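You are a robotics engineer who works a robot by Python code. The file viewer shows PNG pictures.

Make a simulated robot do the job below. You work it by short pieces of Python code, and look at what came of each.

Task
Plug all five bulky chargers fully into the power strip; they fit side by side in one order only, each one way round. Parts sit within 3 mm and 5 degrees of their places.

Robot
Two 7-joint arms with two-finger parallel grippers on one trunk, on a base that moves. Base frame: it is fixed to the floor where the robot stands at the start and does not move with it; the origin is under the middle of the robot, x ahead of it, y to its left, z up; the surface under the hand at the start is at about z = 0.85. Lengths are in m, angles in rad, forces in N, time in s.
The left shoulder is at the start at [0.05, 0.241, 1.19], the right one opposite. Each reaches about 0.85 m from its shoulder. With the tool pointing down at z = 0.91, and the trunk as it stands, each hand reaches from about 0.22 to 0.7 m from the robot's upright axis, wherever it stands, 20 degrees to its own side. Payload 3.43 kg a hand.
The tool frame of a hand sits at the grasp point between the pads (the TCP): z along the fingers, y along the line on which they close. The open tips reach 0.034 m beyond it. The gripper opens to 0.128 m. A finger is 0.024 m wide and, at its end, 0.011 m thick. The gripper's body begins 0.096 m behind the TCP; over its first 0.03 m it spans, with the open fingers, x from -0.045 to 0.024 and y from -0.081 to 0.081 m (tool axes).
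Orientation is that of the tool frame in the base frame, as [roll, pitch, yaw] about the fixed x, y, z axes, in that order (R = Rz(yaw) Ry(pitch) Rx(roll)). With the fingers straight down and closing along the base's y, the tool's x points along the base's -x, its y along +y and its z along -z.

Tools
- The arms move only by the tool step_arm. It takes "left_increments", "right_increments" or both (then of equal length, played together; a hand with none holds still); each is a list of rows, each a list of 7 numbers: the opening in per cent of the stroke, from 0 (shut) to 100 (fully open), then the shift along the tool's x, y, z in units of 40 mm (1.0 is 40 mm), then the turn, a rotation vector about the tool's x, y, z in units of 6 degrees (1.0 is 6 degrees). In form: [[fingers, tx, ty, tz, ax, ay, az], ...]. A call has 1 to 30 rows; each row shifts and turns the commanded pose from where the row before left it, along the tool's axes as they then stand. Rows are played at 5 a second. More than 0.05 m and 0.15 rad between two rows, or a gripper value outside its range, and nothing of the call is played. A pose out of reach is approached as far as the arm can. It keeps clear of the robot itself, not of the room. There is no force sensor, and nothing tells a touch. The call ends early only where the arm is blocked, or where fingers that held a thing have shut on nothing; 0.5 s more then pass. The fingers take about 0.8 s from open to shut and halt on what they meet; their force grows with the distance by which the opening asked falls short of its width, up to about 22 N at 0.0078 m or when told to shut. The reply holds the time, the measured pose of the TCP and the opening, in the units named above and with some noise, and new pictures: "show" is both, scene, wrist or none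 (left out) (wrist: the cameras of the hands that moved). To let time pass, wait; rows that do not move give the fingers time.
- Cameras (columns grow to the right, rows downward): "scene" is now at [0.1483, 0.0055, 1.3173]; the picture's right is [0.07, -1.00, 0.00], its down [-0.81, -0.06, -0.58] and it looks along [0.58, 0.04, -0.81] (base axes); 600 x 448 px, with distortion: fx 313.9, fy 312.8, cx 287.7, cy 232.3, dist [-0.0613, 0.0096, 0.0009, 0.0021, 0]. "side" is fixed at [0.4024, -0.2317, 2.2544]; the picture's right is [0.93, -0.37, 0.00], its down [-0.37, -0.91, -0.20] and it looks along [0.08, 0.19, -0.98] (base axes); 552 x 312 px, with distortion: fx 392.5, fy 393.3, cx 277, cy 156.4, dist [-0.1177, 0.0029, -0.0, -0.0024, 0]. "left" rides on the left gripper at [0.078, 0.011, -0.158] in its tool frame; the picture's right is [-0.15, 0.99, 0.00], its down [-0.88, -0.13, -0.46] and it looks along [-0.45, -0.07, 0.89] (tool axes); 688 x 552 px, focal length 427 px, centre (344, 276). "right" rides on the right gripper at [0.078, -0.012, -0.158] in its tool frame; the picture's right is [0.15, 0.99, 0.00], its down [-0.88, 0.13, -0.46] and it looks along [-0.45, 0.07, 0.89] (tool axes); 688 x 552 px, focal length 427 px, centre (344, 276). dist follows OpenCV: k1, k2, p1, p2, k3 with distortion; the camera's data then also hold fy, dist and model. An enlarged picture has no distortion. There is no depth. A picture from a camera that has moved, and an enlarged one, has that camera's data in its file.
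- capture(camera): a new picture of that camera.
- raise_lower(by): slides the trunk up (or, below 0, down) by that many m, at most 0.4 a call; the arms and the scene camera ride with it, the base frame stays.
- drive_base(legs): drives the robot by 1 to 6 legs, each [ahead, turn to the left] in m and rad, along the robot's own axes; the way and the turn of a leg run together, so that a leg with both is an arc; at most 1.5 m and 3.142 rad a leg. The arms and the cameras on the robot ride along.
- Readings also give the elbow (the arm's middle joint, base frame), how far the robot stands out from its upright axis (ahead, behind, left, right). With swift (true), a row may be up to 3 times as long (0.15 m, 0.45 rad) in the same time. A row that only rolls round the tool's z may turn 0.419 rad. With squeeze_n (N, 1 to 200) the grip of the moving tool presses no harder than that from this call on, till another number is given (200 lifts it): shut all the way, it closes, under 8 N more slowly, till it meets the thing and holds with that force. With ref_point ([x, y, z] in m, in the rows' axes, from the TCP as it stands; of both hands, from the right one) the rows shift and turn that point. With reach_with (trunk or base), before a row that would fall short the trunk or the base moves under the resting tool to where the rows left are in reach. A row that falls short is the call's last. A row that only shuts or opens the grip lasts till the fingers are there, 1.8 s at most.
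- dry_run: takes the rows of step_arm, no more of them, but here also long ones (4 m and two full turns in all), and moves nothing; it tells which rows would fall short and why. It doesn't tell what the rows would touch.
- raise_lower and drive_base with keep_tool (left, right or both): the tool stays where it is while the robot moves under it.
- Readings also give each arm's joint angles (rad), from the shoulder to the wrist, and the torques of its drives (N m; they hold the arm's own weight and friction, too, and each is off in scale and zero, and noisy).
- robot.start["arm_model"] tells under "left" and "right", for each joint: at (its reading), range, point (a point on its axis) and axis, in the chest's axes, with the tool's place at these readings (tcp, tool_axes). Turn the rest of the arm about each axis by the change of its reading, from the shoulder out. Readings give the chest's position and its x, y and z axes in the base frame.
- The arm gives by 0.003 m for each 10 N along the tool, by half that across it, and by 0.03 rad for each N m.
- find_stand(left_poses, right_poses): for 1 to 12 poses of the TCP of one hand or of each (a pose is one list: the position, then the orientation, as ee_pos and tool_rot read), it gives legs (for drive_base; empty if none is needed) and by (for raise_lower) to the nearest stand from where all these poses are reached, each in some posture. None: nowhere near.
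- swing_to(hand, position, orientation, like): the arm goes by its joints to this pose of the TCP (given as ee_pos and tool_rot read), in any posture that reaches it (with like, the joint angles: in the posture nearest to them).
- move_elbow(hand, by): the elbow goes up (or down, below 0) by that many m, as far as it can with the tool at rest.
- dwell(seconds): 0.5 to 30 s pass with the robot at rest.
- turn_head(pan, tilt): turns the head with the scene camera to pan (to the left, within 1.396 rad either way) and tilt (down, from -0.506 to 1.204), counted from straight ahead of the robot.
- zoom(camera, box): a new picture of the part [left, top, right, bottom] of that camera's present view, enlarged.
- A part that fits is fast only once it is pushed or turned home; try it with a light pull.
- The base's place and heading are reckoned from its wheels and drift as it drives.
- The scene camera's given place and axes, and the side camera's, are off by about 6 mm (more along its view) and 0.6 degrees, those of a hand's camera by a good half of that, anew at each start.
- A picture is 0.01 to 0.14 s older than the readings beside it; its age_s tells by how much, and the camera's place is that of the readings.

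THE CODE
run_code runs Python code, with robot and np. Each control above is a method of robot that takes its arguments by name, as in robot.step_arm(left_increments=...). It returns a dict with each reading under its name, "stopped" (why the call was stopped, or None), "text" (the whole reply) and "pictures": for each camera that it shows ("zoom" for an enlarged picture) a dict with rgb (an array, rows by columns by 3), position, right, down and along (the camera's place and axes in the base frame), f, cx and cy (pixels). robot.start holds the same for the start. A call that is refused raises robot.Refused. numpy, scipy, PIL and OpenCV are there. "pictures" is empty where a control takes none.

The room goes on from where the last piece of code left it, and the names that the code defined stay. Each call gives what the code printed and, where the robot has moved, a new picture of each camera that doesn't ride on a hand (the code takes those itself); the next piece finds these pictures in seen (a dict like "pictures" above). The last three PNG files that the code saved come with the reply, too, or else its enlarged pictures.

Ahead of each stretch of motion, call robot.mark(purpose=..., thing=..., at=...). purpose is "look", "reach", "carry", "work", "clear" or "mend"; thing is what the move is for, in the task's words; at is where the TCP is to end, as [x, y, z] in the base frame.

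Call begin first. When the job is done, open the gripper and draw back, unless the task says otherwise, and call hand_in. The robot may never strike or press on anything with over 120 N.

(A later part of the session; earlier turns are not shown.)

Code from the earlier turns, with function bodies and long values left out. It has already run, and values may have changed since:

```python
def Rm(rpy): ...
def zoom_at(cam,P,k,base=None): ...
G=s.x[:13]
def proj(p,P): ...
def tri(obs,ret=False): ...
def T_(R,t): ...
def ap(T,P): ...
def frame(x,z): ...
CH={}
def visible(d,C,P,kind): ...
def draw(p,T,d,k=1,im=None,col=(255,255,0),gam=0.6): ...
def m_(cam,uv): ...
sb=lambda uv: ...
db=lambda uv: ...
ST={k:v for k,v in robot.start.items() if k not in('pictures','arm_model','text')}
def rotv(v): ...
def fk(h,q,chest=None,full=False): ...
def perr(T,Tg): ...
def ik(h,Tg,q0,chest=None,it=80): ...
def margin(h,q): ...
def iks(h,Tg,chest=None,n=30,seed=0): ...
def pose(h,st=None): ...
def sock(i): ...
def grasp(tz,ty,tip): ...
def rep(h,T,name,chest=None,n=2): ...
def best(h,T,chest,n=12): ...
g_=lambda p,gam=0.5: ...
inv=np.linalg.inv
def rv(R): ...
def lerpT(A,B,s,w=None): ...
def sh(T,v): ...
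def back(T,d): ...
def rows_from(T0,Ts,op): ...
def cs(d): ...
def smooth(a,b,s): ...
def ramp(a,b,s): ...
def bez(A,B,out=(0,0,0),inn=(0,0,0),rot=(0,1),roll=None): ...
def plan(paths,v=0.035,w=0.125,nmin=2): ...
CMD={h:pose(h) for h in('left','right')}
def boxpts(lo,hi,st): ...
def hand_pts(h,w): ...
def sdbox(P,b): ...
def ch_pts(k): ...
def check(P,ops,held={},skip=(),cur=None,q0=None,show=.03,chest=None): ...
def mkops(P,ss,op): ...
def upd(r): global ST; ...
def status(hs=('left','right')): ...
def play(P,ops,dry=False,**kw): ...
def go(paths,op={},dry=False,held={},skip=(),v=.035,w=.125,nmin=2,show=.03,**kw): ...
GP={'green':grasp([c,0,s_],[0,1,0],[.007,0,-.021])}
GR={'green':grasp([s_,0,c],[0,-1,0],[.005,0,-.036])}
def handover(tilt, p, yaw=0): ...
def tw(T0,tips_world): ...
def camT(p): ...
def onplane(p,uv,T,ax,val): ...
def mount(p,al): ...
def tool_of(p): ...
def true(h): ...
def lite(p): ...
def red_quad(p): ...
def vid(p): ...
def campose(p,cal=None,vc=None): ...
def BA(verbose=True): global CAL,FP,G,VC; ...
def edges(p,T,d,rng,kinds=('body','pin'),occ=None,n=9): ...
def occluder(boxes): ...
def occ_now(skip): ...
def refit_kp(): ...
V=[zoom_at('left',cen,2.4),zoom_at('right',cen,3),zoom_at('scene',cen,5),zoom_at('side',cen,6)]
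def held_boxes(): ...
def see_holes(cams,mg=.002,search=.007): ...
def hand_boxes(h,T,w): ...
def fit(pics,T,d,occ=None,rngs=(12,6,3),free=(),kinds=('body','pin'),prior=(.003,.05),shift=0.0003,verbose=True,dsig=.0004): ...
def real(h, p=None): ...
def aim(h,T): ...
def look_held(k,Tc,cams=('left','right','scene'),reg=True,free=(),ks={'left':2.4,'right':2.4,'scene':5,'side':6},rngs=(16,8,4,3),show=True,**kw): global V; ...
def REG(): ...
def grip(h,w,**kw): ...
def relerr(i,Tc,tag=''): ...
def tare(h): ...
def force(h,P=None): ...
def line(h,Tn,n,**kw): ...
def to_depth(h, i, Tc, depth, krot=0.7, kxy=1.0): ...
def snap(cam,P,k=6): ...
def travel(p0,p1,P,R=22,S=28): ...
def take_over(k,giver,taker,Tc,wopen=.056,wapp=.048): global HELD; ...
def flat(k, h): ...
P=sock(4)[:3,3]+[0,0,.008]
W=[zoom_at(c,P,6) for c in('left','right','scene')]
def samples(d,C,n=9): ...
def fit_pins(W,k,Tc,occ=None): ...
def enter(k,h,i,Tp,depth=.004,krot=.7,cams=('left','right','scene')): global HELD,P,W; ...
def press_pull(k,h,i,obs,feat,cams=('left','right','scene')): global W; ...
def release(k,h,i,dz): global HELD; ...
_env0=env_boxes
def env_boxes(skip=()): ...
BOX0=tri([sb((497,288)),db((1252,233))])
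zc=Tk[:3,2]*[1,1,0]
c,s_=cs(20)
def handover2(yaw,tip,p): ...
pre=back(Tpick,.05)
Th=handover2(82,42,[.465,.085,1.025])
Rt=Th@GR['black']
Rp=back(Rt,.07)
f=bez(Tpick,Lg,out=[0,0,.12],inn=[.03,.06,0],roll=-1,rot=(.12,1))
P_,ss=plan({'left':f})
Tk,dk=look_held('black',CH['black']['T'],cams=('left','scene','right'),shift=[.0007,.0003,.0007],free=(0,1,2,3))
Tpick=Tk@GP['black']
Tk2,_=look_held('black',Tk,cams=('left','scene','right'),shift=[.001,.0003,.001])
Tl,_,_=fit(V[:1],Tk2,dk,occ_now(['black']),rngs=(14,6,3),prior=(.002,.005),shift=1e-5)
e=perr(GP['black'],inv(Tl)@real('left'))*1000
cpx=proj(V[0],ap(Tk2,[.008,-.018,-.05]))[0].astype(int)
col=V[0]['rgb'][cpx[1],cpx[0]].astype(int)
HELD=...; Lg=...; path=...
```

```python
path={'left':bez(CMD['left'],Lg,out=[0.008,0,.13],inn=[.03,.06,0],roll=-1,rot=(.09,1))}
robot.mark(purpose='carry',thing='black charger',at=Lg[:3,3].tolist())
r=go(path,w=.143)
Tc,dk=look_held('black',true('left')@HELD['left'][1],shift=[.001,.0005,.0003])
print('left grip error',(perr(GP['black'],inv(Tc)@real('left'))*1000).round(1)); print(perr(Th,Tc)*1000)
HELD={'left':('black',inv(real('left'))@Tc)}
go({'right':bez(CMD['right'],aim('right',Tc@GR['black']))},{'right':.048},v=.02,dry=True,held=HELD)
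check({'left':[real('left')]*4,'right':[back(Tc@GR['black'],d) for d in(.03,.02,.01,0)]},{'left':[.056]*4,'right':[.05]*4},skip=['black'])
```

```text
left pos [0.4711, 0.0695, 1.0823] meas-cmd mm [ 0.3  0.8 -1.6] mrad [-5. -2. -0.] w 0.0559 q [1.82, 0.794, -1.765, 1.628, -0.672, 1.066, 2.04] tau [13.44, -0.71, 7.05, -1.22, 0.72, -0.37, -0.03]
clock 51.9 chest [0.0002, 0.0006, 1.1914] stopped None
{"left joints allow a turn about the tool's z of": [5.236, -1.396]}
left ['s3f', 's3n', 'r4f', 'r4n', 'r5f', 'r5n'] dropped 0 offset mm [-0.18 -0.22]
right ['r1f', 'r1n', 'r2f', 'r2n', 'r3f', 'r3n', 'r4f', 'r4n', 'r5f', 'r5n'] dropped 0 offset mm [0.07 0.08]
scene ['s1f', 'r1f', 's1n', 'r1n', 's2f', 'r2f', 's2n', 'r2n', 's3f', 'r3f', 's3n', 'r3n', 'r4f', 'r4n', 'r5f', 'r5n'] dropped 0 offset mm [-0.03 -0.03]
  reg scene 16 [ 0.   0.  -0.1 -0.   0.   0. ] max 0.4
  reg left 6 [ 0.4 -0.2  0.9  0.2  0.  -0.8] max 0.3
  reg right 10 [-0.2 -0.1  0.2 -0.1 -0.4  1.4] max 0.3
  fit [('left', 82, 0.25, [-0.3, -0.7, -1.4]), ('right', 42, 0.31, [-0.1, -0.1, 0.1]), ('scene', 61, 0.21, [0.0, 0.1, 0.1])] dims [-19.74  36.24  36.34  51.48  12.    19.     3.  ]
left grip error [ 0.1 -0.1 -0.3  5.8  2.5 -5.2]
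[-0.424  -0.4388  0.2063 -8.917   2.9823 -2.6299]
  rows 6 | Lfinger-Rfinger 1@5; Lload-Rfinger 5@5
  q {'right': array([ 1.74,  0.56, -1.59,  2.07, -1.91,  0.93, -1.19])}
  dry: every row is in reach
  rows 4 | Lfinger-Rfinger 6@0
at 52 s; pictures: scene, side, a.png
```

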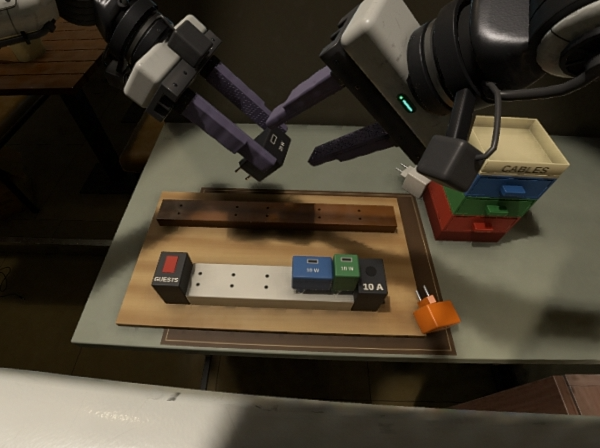

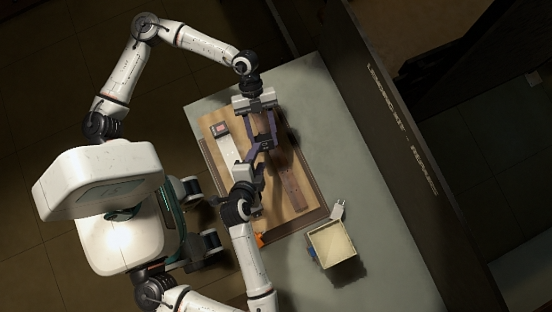

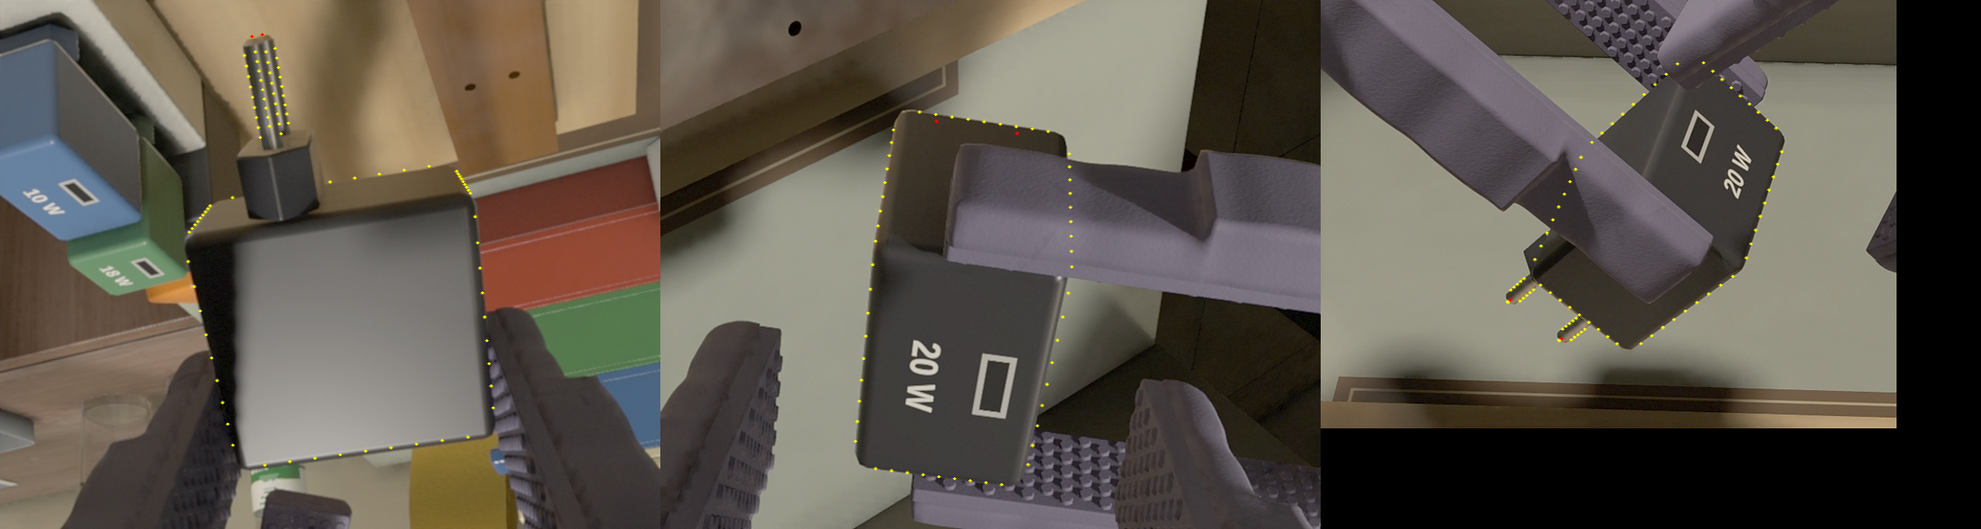

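```python
Tc=take_over('black','left','right',Tc,wopen=.076,wapp=.05)
```

```text
right pos [0.4569, 0.0429, 1.0735] meas-cmd mm [-1.5 -0.5  0.4] mrad [ 3. -1. -2.] w 0.0504 q [1.749, 0.564, -1.597, 2.077, -1.915, 0.922, -1.178] tau [11.88, 0.8, 6.27, -0.77, -0.44, -0.58, 0.08]
clock 53.6 chest [0.0012, -0.0007, 1.1895] stopped None
{"right joints allow a turn about the tool's z of": [5.061, -3.316]}
left ['s3f', 's3n', 'r4f', 'r4n', 'r5f', 'r5n'] dropped 0 offset mm [-0.2  -0.18]
right ['r1f', 'r1n', 'r2f', 'r2n', 'r3f', 'r3n', 'r4f', 'r4n'] dropped 0 offset mm [ 1.58 -1.  ]
scene ['s1f', 'r1f', 's1n', 'r1n', 's2f', 'r2f', 's2n', 'r2n', 's3f', 'r3f', 's3n', 'r3n', 'r4n'] dropped 0 offset mm [ 0.01 -0.02]
  reg scene 13 [ 0.  0. -0.  0. -0.  0.] max 0.4
  reg left 6 [ 0.4 -0.2  0.9  0.2 -0.1 -0.6] max 0.2
  reg right 8 [-1.1  0.7  0.2 -0.6 -1.2 -0.6] max 0.5
  fit [('left', 76, 0.52, [-0.1, -0.1, -0.6]), ('right', 41, 0.28, [-0.1, 0.0, 0.1]), ('scene', 53, 0.24, [0.0, 0.0, 0.1])] dims [-19.74  36.24  36.34  51.48  12.    19.     3.  ]
taker grip error [-1.3 -0.3  1.   2.3 -3.8  1.6]
right pos [0.4571, 0.0426, 1.0739] meas-cmd mm [-1.3 -0.8  0.8] mrad [ 3.  0. -4.] w 0.0354 q [1.751, 0.564, -1.595, 2.075, -1.913, 0.923, -1.18] tau [12.13, 0.01, 6.91, -1.48, -0.55, -0.78, 0.04]
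clock 54.7 chest [0.0013, -0.0007, 1.1895] stopped None
{"right joints allow a turn about the tool's z of": [5.061, -3.316]}
left pos [0.4713, 0.0694, 1.0826] meas-cmd mm [ 0.5  0.7 -1.3] mrad [-5. -2. -1.] w 0.0758 q [1.822, 0.794, -1.763, 1.627, -0.67, 1.07, 2.04] tau [13.16, -1.24, 6.78, -0.95, 0.6, -0.31, -0.01]
clock 55.5 chest [0.0013, -0.0007, 1.1895] stopped None
{"left joints allow a turn about the tool's z of": [5.236, -1.396]}
left ['s3f', 's3n', 'r4f', 'r4n', 'r5f', 'r5n'] dropped 0 offset mm [-0.18 -0.23]
right ['r1f', 'r1n', 'r2f', 'r2n', 'r3f', 'r3n', 'r4f', 'r4n'] dropped 0 offset mm [-0.02 -1.01]
  reg left 6 [ 0.4 -0.2  0.9  0.2 -0.1 -0.6] max 0.2
  reg right 8 [-0.   1.3 -1.2 -0.1  1.3 -1.1] max 0.3
  fit [('left', 81, 0.26, [-0.5, -0.3, -0.4]), ('right', 31, 0.45, [0.2, -0.0, 0.0]), ('scene', 47, 0.25, [0.0, 0.1, 0.1])] dims [-19.74  36.24  36.34  51.48  12.    19.     3.  ]
taker grip error [-1.4  0.   0.4  1.1 -2.5 -3.2]
at 56 s; pictures: scene, side, a.png
```

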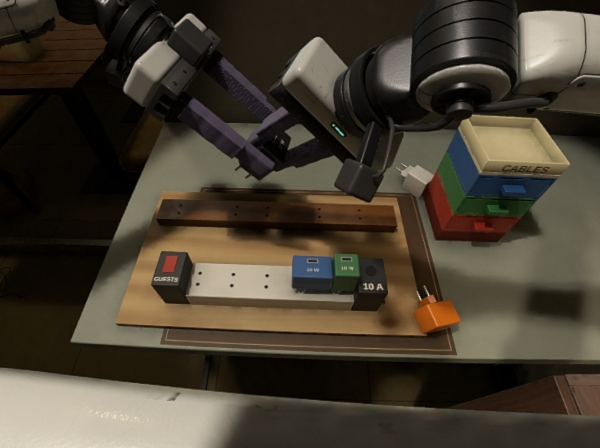

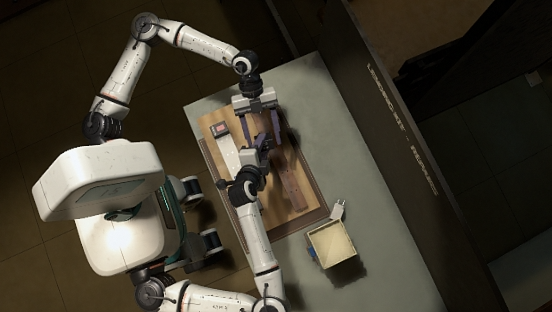

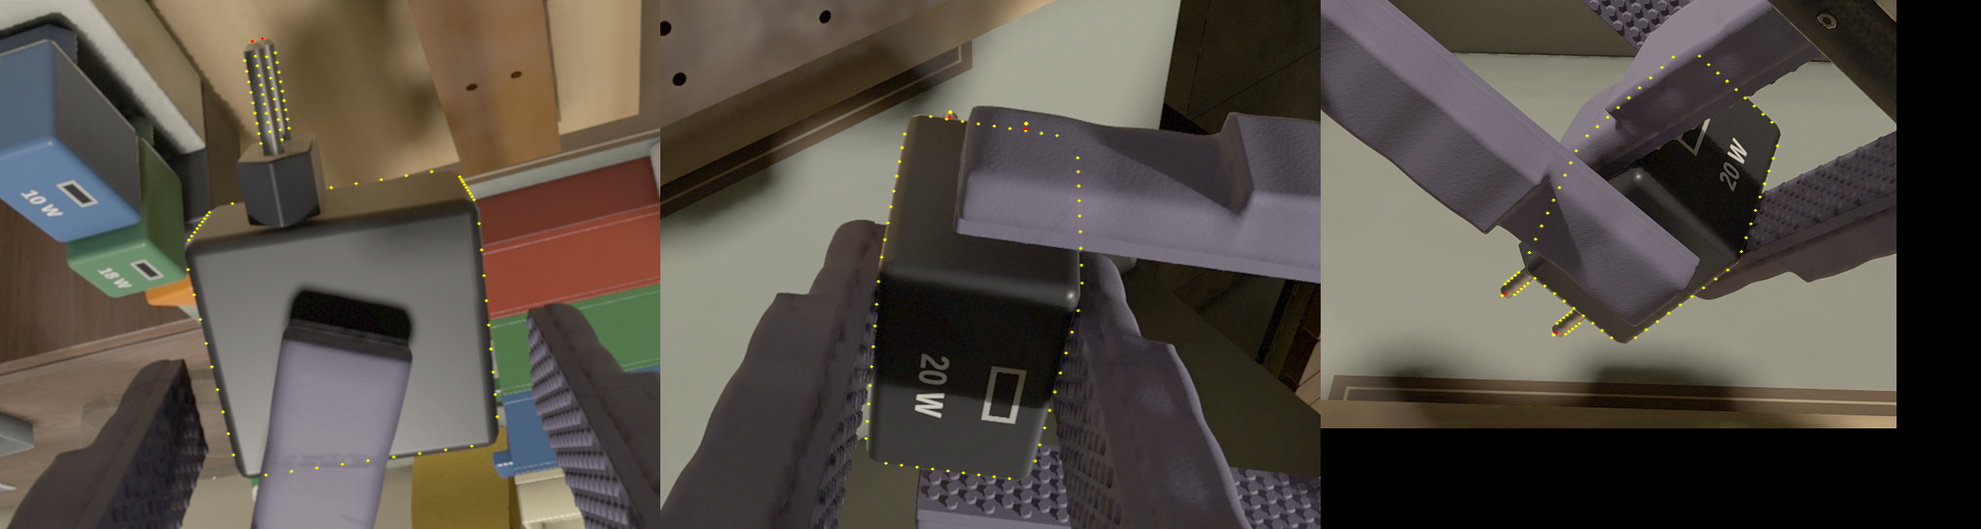

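```python
flat('black','right')
GP['orange']=grasp([0,1,0],[-1,0,0],[.0053,.004,-.032])
c,s_=cs(20); GR['orange']=grasp([s_,0,c],[0,-1,0],[.009,0,-.021])
Tho=handover2(-72,48,[.43,.03,1.035]); Lt=Tho@GR['orange']; print(Lt,Tho@GP['orange'],sep='\n')
Rh=sh(sock(3),[0,.0025,.019+.008])@inv(HELD['right'][1])
Lw=T_(Lt[:3,:3],[.52,.21,1.10])
path={'left':bez(CMD['left'],Lw,out=-.11*CMD['left'][:3,2],rot=(.2,1)),'right':bez(CMD['right'],Rh,out=[0,-.003,-0.003],inn=[0,0.03,.085],rot=(.2,.88))}
go(path,{'left':(.056,.4,1)},dry=True,held=HELD,show=.05,v=.028,w=.14)
Op=CH['orange']['T']@GP['orange']
Rs=[Rh,sh(Rh,[0,0,.06]),back(Op,.05),Op,back(Op,.08),Tho@GP['orange'],Tho@GP['orange'],back(Tho@GP['orange'],.15),back(Tho@GP['orange'],.15)]
Ls=[Lw,Lw,Lw,Lw,Lw,back(Lt,.06),Lt,sh(sock(2)@GR['orange'],[0,0,.06]),sock(2)@GR['orange']]
print(robot.dry_run(left_increments=rows_from(CMD['left'],Ls,.06),right_increments=rows_from(CMD['right'],Rs,.05))['text'])
for h,Ts in(('left',Ls),('right',Rs)):
    q=np.array(ST[h+'_joint angles']); T0=CMD[h]
    for T in Ts:
        for s in np.linspace(.1,1,10): q,e=ik(h,lerpT(T0,T,s),q)
        T0=T; print(h,q.round(2),round(e,4))
```

```text
[[ 0.9722  0.2068 -0.1095  0.4203]
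 [ 0.0487 -0.6364 -0.7698  0.0682]
 [-0.2289  0.7431 -0.6288  1.0704]
 [ 0.      0.      0.      1.    ]]
[[-0.2296  0.9511 -0.2068  0.4238]
 [ 0.7068  0.309   0.6364  0.0319]
 [ 0.6691  0.     -0.7431  1.0787]
 [ 0.      0.      0.      1.    ]]
  rows 17 | right load-blue 4@16; right load-strip 8@16; Lfinger-Rload 9@0; Lfinger-Rfinger 11@1; right finger-blue 23@16; right load-board 46@16
  q {'left': array([ 1.65,  0.9 , -1.5 ,  1.24, -0.7 ,  1.51,  0.53]), 'right': array([ 1.86, -0.21, -1.77,  1.45, -1.25,  1.7 , -0.01])}
  dry: every row is in reach
every row is in reach
left [ 1.64  0.9  -1.49  1.24 -0.71  1.51  0.53] 0.0
left [ 1.64  0.9  -1.49  1.24 -0.71  1.51  0.53] 0.0
left [ 1.64  0.9  -1.49  1.24 -0.71  1.51  0.53] 0.0
left [ 1.64  0.9  -1.49  1.24 -0.71  1.51  0.53] 0.0
left [ 1.64  0.9  -1.49  1.24 -0.71  1.51  0.53] 0.0
left [ 1.68  1.02 -1.49  1.8  -0.75  1.19  0.86] 0.0
left [ 1.62  0.94 -1.54  1.86 -0.83  1.03  0.91] 0.0001
left [ 2.05  0.87 -1.94  2.23 -1.22  1.06  2.85] 0.0
left [ 1.94  0.85 -2.04  2.24 -1.4   0.94  2.89] 0.0001
right [ 1.77 -0.2  -1.69  1.45 -1.35  1.79  0.01] 0.0
right [ 1.87 -0.19 -1.6   1.41 -1.27  1.88 -0.02] 0.0001
right [ 1.5   1.34 -1.53  2.31 -1.41  1.32 -2.53] 0.0001
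right [ 1.4   1.28 -1.61  2.3  -1.56  1.21 -2.49] 0.0001
right [ 1.56  1.36 -1.49  2.3  -1.33  1.4  -2.55] 0.0002
right [ 1.69  0.52 -1.52  1.65 -0.93  1.14 -0.85] 0.0
right [ 1.69  0.52 -1.52  1.65 -0.93  1.14 -0.85] 0.0
right [ 1.84  0.64 -1.41  1.43 -0.77  1.5  -0.95] 0.0
right [ 1.84  0.64 -1.41  1.43 -0.77  1.5  -0.95] 0.0
at 56 s; pictures: scene, side
```

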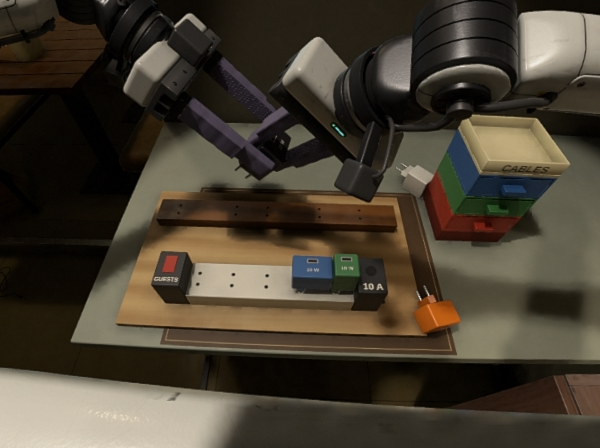

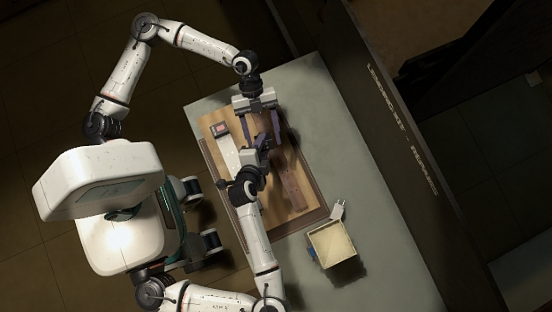

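```python
robot.mark(purpose='carry',thing='black charger',at=(sock(3)@inv(HELD['right'][1]))[:3,3].tolist())
r=go(path,{'left':(.056,.4,1)},v=.028,w=.14)
def measure_hover(k,h,i,cams=('left','right','scene')):
    global P,W
    Tc,_=look_held(k,true(h)@HELD[h][1],cams=cams)
    relerr(i,Tc,'body'); Tg_=real(h)@HELD[h][1]; relerr(i,Tg_,'by grip')
    P=sock(i)[:3,3]+[0,0,.008]; W=[zoom_at(c,P,6) for c in cams]
    Tm=lerpT(Tg_,Tc,.3); Tm[:3,3]=(Tg_[:3,3]+Tc[:3,3])/2
    Tp=fit_pins(W,k,Tm); relerr(i,Tp,'pins'); return Tp
Tp=measure_hover('black','right',3)
```

```text
left pos [0.5198, 0.2094, 1.1002] meas-cmd mm [-0.2 -0.6  0.2] mrad [-4.  3.  3.] w 0.0571 q [1.644, 0.894, -1.506, 1.227, -0.693, 1.506, 0.525] tau [14.37, -0.73, 6.01, 0.6, 0.79, -0.18, 0.03]
right pos [0.353, 0.0563, 0.9923] meas-cmd mm [-1.2 -0.4  0.6] mrad [6. 2. 4.] w 0.0354 q [1.859, -0.204, -1.773, 1.454, -1.257, 1.696, -0.017] tau [11.49, 3.22, 5.14, -1.84, 0.02, 0.36, -0.02]
clock 59.5 chest [-0.0007, -0.001, 1.1915] stopped None
{"left joints allow a turn about the tool's z of": [3.665, -2.793], "right joints allow a turn about the tool's z of": [2.094, -2.967]}
left ['r1f', 'r1n', 'r2f', 'r2n', 'r3f', 'r3n', 'r4f', 'r4n', 'r5f', 'r5n'] dropped 0 offset mm [-0.92 -0.68]
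right ['s2f', 'r2f', 's2n', 'r2n', 'r3f', 'r3n', 'r4f', 'r4n', 'r5f', 'r5n'] dropped 0 offset mm [-0.24  0.4 ]
scene ['s1n', 's2f', 's2n', 'r3f', 'r4f', 'r4n', 'r5f', 'r5n'] dropped 0 offset mm [-0.02  0.02]
  reg left 10 [ 0.2  0.1  0.9 -0.4  1.4 -0.5] max 0.2
  reg right 10 [ 0.4 -0.6  1.2  0.4  1.   0.3] max 0.2
  reg scene 8 [-0.  -0.  -0.5 -0.   0.   0.1] max 3.3
  fit [('left', 64, 0.3, [-0.1, -0.1, 0.0]), ('right', 43, 0.13, [-0.0, 0.0, -0.1]), ('scene', 9, 0.79, [0.1, 0.0, 0.0])] dims [-19.74  36.24  36.34  51.48  12.    19.     3.  ]
body pin tips vs socket (strip axes) mm [-0.69  1.76  9.36] neck [-0.71  1.55 28.36] deg [ 0.63 -0.06  0.19]
by grip pin tips vs socket (strip axes) mm [-0.75  1.76  9.46] neck [-0.73  1.66 28.46] deg [0.29 0.08 0.03]
  fit [('left', 26, 0.41, [0.0, -0.1, 0.0]), ('right', 6, 1.42, [-0.0, 0.1, -0.0]), ('scene', 3, 0.15, [-0.0, -0.0, -0.0])] dims [-19.74  36.24  36.34  51.48  12.    19.     3.  ]
pins pin tips vs socket (strip axes) mm [-1.14  1.67  9.36] neck [-1.13  1.54 28.36] deg [0.4  0.02 0.07]
at 60 s; pictures: scene, side, a.png, b.png
```

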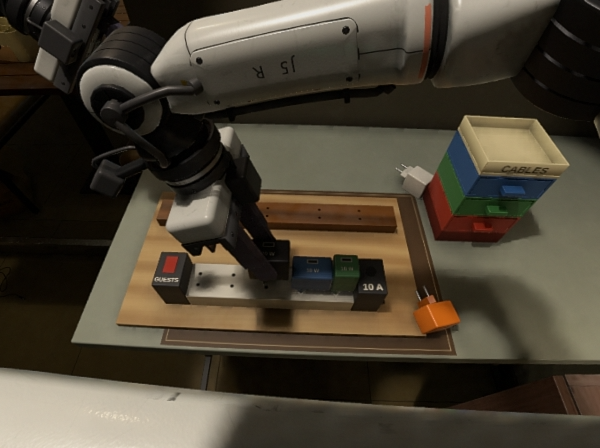

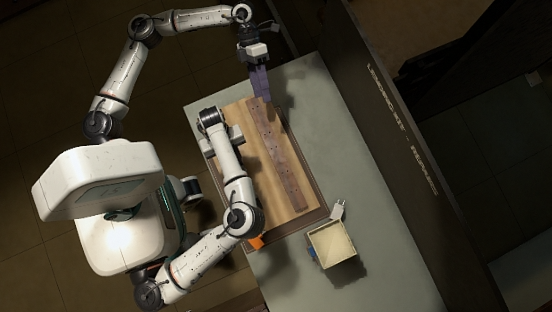

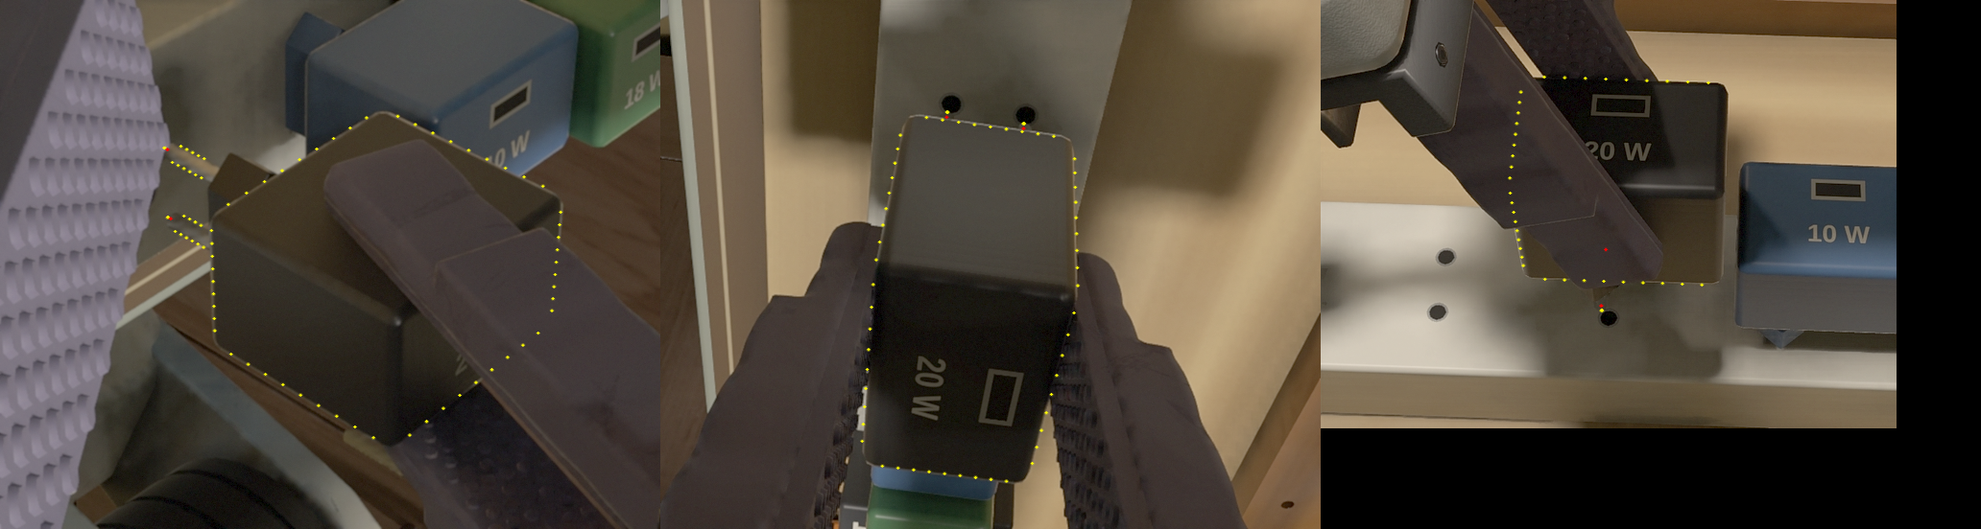

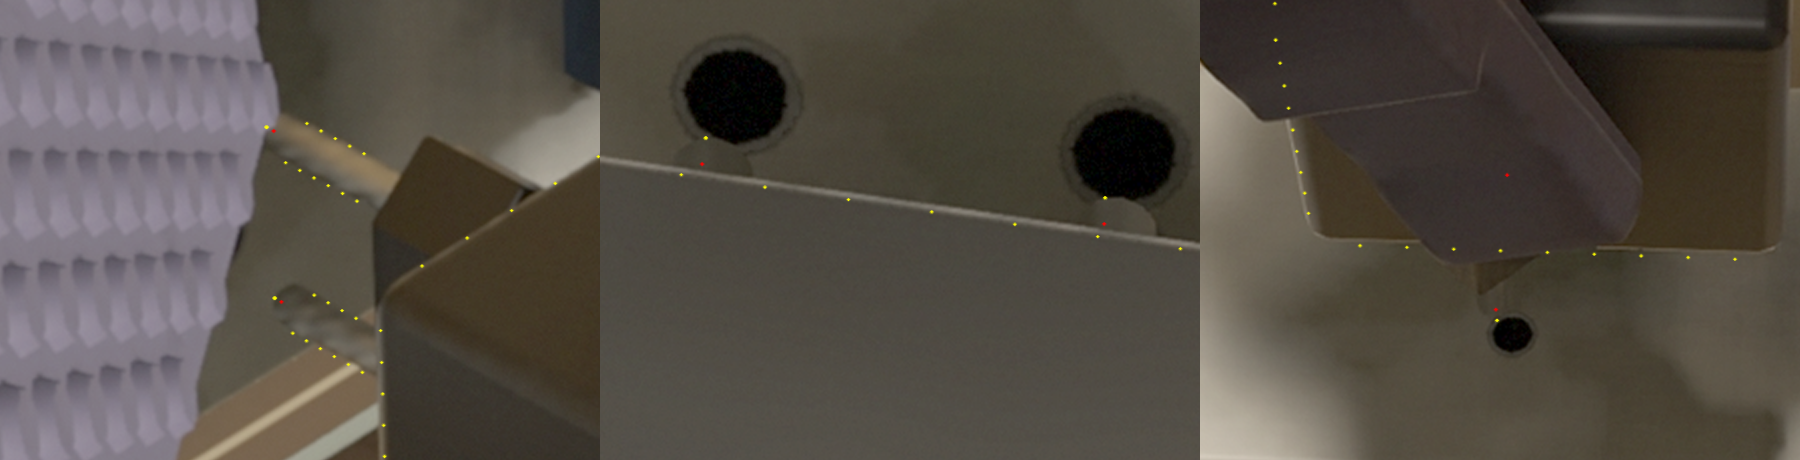

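```python
enter('black','right',3,sh(Tp,[.0004,0.00005,0]))
```

```text
right pos [0.3541, 0.0548, 0.979] meas-cmd mm [-0.9 -0.6  0.6] mrad [0. 1. 1.] w 0.0354 q [1.838, -0.211, -1.796, 1.454, -1.272, 1.682, -0.012] tau [11.55, 2.48, 5.27, -1.82, 0.16, 0.37, -0.05]
clock 61.0 chest [-0.0006, -0.001, 1.1915] stopped None
{"right joints allow a turn about the tool's z of": [2.094, -2.967]}
  force by the hand N [-0.6  0.3  0.4]
left ['r1f', 'r1n', 'r2f', 'r2n', 'r3f', 'r3n', 'r4f', 'r4n', 'r5f', 'r5n'] dropped 0 offset mm [-0.83 -0.68]
right ['s2f', 's2n', 'r2n', 'r3f', 'r3n', 'r4f', 'r4n', 'r5f'] dropped 0 offset mm [ 2.05 -1.5 ]
scene ['s1n', 's2n', 'r3f', 'r3n', 'r4f', 'r4n', 'r5f', 'r5n'] dropped 0 offset mm [0.02 0.03]
  reg right 8 [-1.4  1.4  0.9 -0.8 -0.8 -2.4] max 0.4
  reg left 10 [ 0.2  0.1  0.9 -0.4  1.3 -0.5] max 0.2
  reg scene 8 [-0.1 -0.  -0.1 -0.   0.1  0.2] max 0.4
by grip pin tips vs socket (strip axes) mm [-0.25 -0.34 -3.44] neck [-0.27 -0.32 15.56] deg [-0.07 -0.08  0.08]
at 61 s; pictures: scene, side, b.png
```

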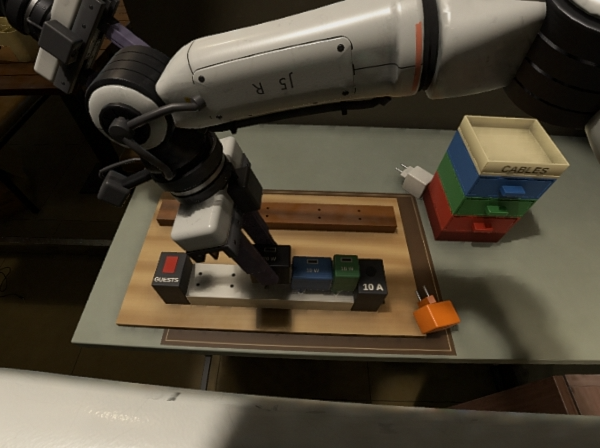

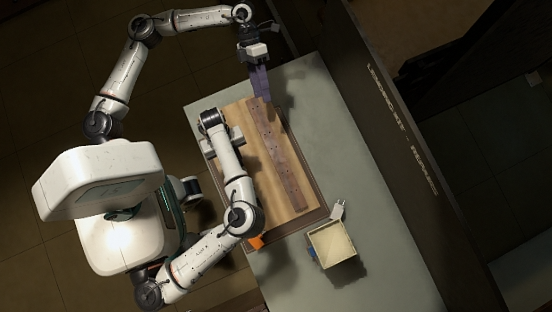

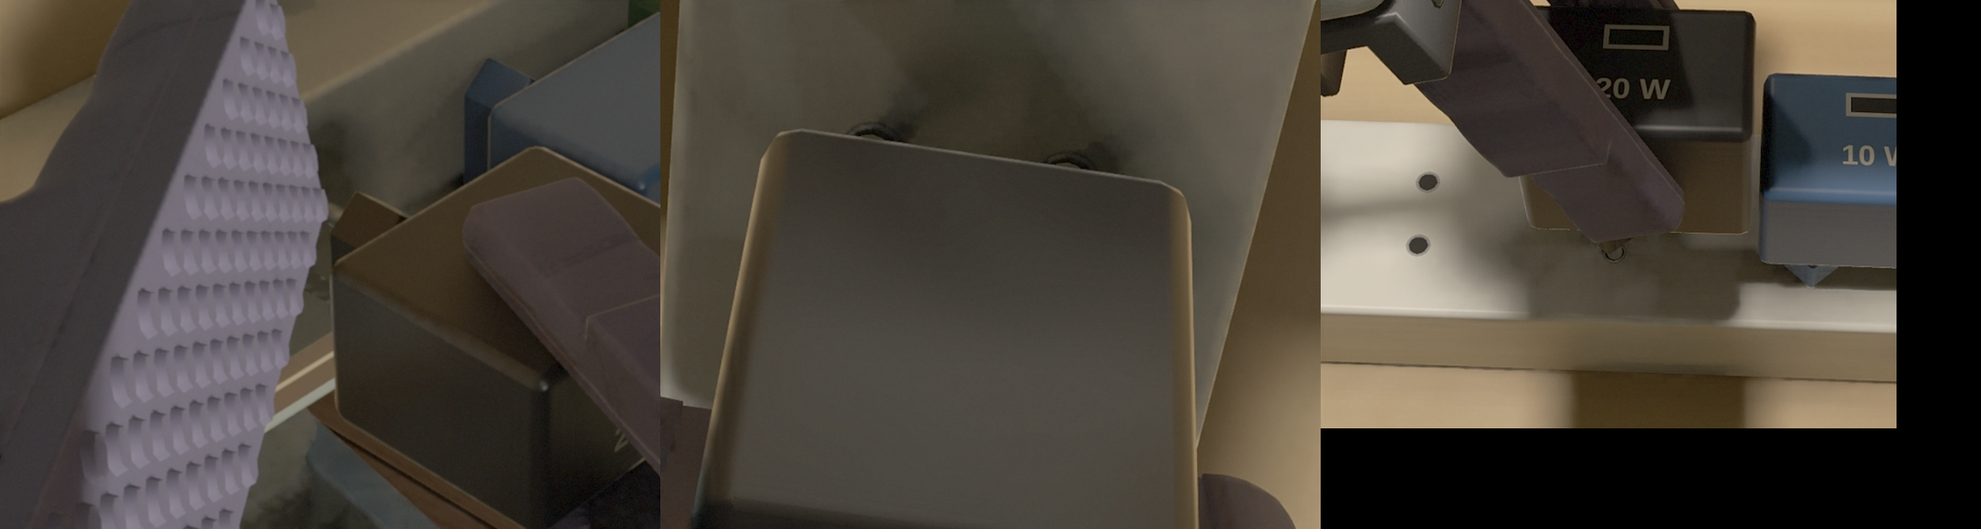

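```python
press_pull('black','right',3,'left',ap(sock(3),[-.018,-.016,-.062]))
```

```text
right pos [0.3542, 0.055, 0.9625] meas-cmd mm [-0.8 -0.4  6.7] mrad [-1.  1.  0.] w 0.0355 q [1.808, -0.222, -1.822, 1.443, -1.295, 1.662, -0.009] tau [6.81, 0.95, 2.13, -0.53, -0.08, -1.53, 0.01]
clock 62.9 chest [-0.0013, -0.0005, 1.1928] stopped None
{"right joints allow a turn about the tool's z of": [2.094, -2.967]}
  force by the hand N [ -0.1   0.8 -16.2]
left ['r1f', 'r1n', 'r2f', 'r2n', 'r3f', 'r3n', 'r4f', 'r4n', 'r5f', 'r5n'] dropped 0 offset mm [0.04 1.63]
right ['s2f', 's2n', 'r2n', 'r3f', 'r3n', 'r4f', 'r4n', 'r5f'] dropped 0 offset mm [ 1.24 -1.74]
scene ['s2n', 'r3f', 'r3n', 'r4f', 'r4n', 'r5f', 'r5n'] dropped 0 offset mm [-0.01  0.  ]
  reg right 8 [-0.5  1.5  1.4  0.8 -0.3  1.2] max 0.4
  reg scene 7 [-0.1 -0.  -0.1  0.   0.1  0.2] max 0.5
  reg left 10 [ 0.2 -0.4 -0.4  2.5 -0.3 -0.1] max 0.2
by grip pin tips vs socket (strip axes) mm [  0.22  -0.28 -19.62] neck [ 0.19 -0.2  -0.62] deg [-0.23 -0.08 -0.06]
right pos [0.3542, 0.0548, 0.9625] meas-cmd mm [-0.8 -0.6 -0.9] mrad [ 2. -1.  1.] w 0.0355 q [1.812, -0.216, -1.82, 1.454, -1.295, 1.658, -0.003] tau [12.29, 2.36, 6.09, -0.91, 0.63, 0.57, -0.05]
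clock 63.7 chest [0.0011, 0.0003, 1.1908] stopped None
{"right joints allow a turn about the tool's z of": [2.094, -2.967]}
  force by the hand N [-2.3  0.5  3.6]
left ['r1f', 'r1n', 'r2f', 'r2n', 'r3f', 'r3n', 'r4f', 'r4n', 'r5f', 'r5n'] dropped 0 offset mm [0.09 0.16]
  reg left 10 [ 0.1 -0.2  0.3  0.2 -0.5 -0.2] max 0.2
travel under pull (0.22, array([ 1.4, -0.2]), 0.965) hand rose mm 0.0
at 64 s; pictures: scene, side, b.png, a.png
```

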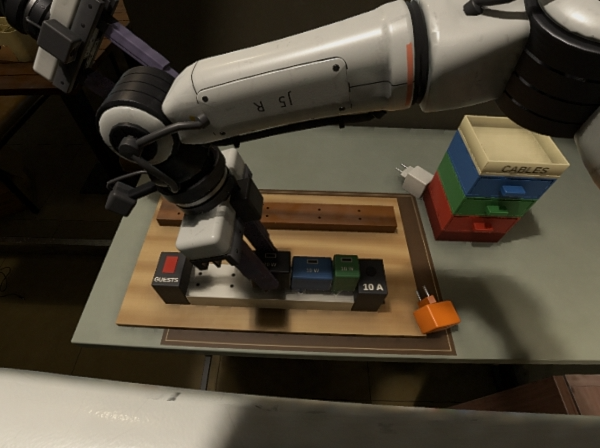

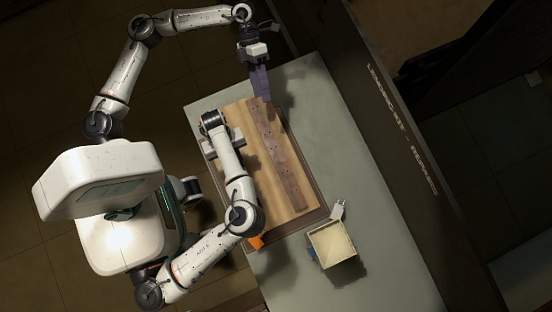

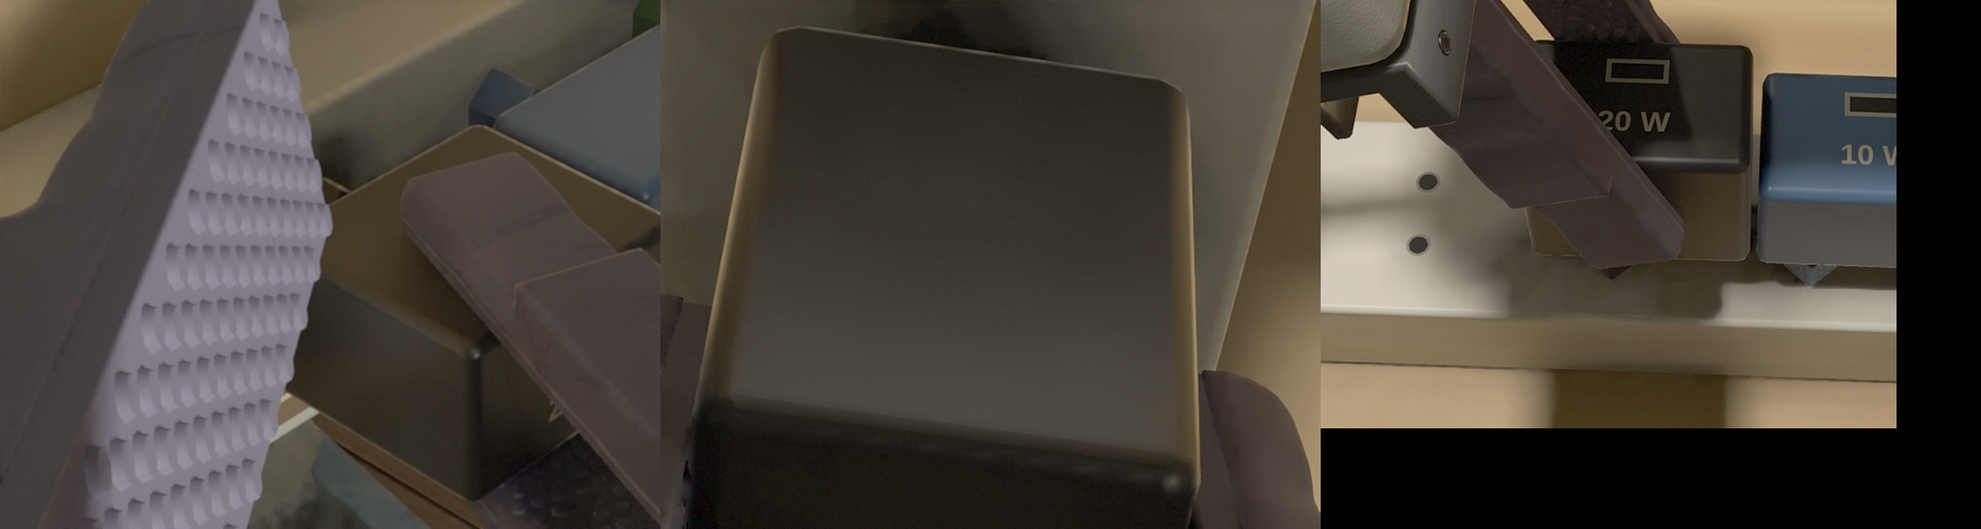

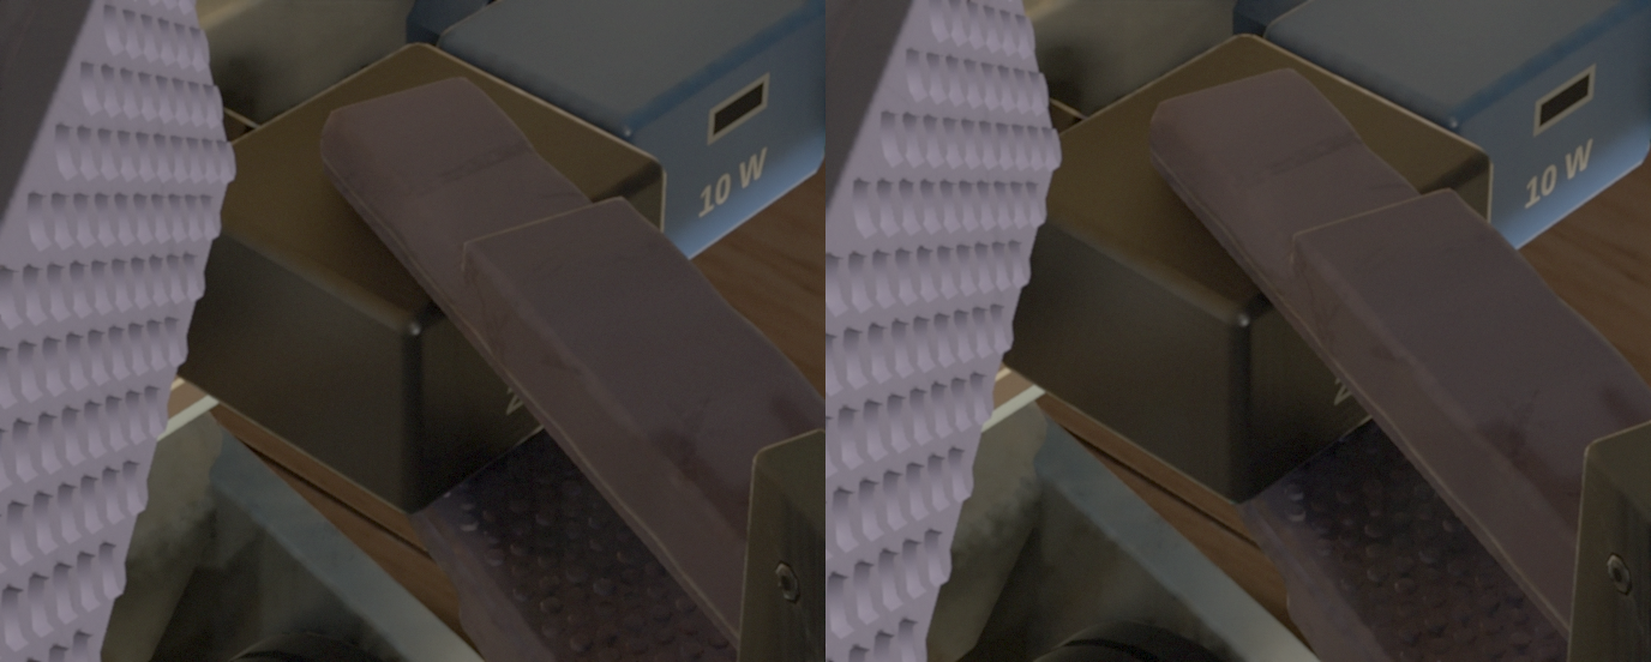

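```python
release('black','right',3,.001)
To,do=look_held('orange',CH['orange']['T'],cams=('left','scene','side'),shift=[.001,.0003,.0003],free=(0,1,2,3)); print(To,(To-CH['orange']['T'])[:3,3])
Tpick=CH['orange']['T']@GP['orange']; pre=back(Tpick,.05)
path={'right':bez(CMD['right'],pre,out=[0,.03,.13],inn=-.11*pre[:3,2],rot=(.12,.97))}
go(path,{'right':(.07,.3,.9)},dry=True,show=.04,w=.14)
```

```text
right pos [0.3526, 0.0554, 0.9629] meas-cmd mm [-2.4 -0.   0.5] mrad [ 3. -2.  2.] w 0.0567 q [1.812, -0.216, -1.82, 1.457, -1.295, 1.656, 0.0] tau [11.16, 1.68, 5.18, -2.07, 0.06, 0.43, -0.04]
clock 64.6 chest [0.0007, 0.0002, 1.191] stopped None
{"right joints allow a turn about the tool's z of": [2.094, -2.967]}
  force by the hand N [-0.6  0.3 -0.2]
left ['r1f', 'r1n', 'r2f', 'r2n', 'r3f', 'r3n', 'r4f', 'r4n', 'r5f', 'r5n'] dropped 0 offset mm [0.04 0.22]
scene ['r3f', 'r3n', 'r4f', 'r4n', 'r5f', 'r5n'] dropped 0 offset mm [-0.09 -0.03]
  reg left 10 [ 0.1 -0.2  0.3  0.3 -0.4 -0.1] max 0.2
  reg scene 6 [ 0.   0.  -0.1 -0.   0.1  0.3] max 0.3
  fit [('left', 40, 0.32, [-0.1, -0.0, 0.3]), ('scene', 86, 0.2, [-0.2, 0.0, -0.0]), ('side', 78, 0.28, [0.2, -0.0, -0.0])] dims [-20.25  30.64  35.34  35.88  12.    19.     3.  ]
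[[ 0.3226 -0.014   0.9464  0.3508]
 [-0.9028  0.296   0.312  -0.1944]
 [-0.2846 -0.9551  0.0828  0.8822]
 [ 0.      0.      0.      1.    ]] [ 0.0003 -0.0004 -0.0005]
  rows 18 | right finger-black 9@0; right finger-blue 22@0; right finger-orange 30@17; right finger-strip 39@0
  q {'right': array([ 1.47,  1.34, -1.5 ,  2.31, -1.42,  1.33, -2.53])}
  dry: every row is in reach
at 65 s; pictures: scene, side, a.png
```

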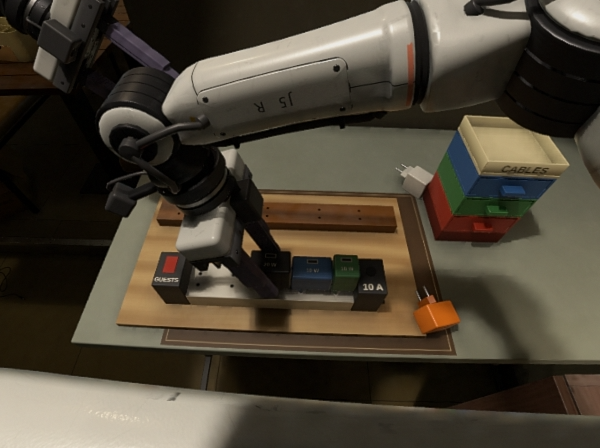

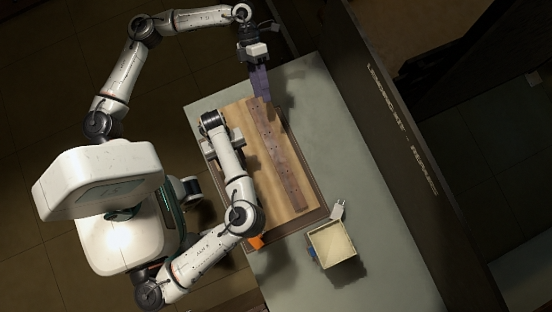

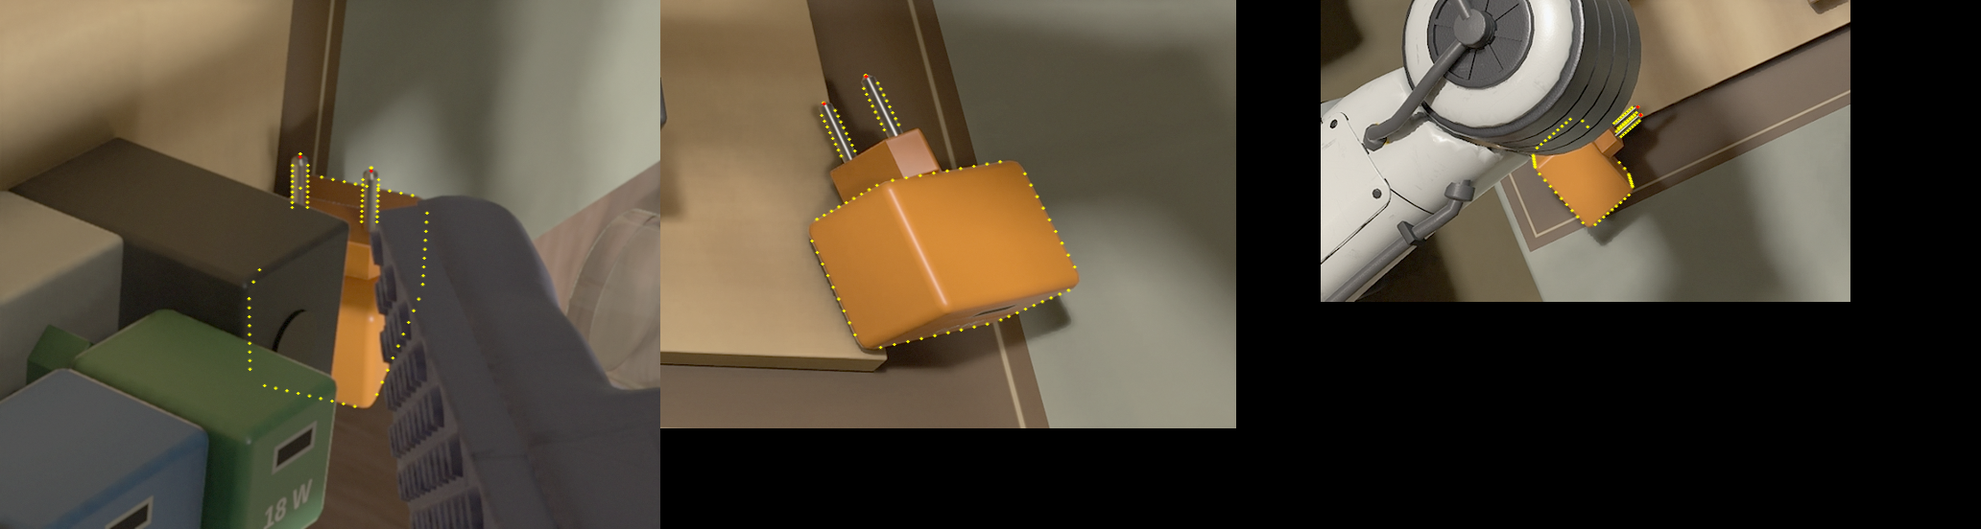

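```python
robot.mark(purpose='reach',thing='orange charger',at=Tpick[:3,3].tolist())
r=go(path,{'right':(.07,.3,.9)},w=.14)
To,do=look_held('orange',To,cams=('right','scene','left'),shift=[.0007,.0003,.0007],free=(0,1,2,3)); print(To,(To-CH['orange']['T'])[:3,3])
```

```text
right pos [0.3197, -0.232, 0.9546] meas-cmd mm [-3.7  0.6 -0.3] mrad [ 1.  2. -1.] w 0.0702 q [1.436, 1.342, -1.464, 2.313, -1.419, 1.337, -2.525] tau [6.38, 0.65, 4.88, -0.24, 0.23, -0.25, 0.04]
clock 68.7 chest [0.0008, 0.0001, 1.19] stopped None
{"right joints allow a turn about the tool's z of": [5.411, -0.349]}
right ['s1n'] dropped 0 offset mm [-1.53 -0.86]
scene ['s1f', 'r1f', 's1n', 'r1n', 's2f', 'r2f', 's2n', 'r2n', 'r3f', 'r3n', 'r4f', 'r4n', 'r5f', 'r5n'] dropped 0 offset mm [-0.03  0.06]
left ['r1f', 'r1n', 'r2f', 'r2n', 'r3f', 'r3n', 'r4f', 'r4n', 'r5f', 'r5n'] dropped 0 offset mm [0.11 0.16]
  reg left 10 [ 0.  -0.2  0.3  0.3 -0.4 -0.2] max 0.2
  reg scene 14 [ 0.  -0.  -0.   0.1  0.   0.1] max 0.4
  reg right 1 [ 0.3  0.2 -0.2 -0.9  1.7  0.4] max 0.0
  fit [('right', 72, 0.33, [0.1, -0.4, -0.4]), ('scene', 73, 0.34, [-0.0, 0.1, 0.0]), ('left', 42, 0.4, [-0.1, -0.1, 0.3])] dims [-20.    30.68  35.13  36.    12.    19.     3.  ]
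[[ 0.3272 -0.0134  0.9449  0.3507]
 [-0.8968  0.3109  0.3149 -0.1941]
 [-0.2979 -0.9504  0.0897  0.8822]
 [ 0.      0.      0.      1.    ]] [ 0.0002 -0.0001 -0.0004]
at 69 s; pictures: scene, side, a.png
```

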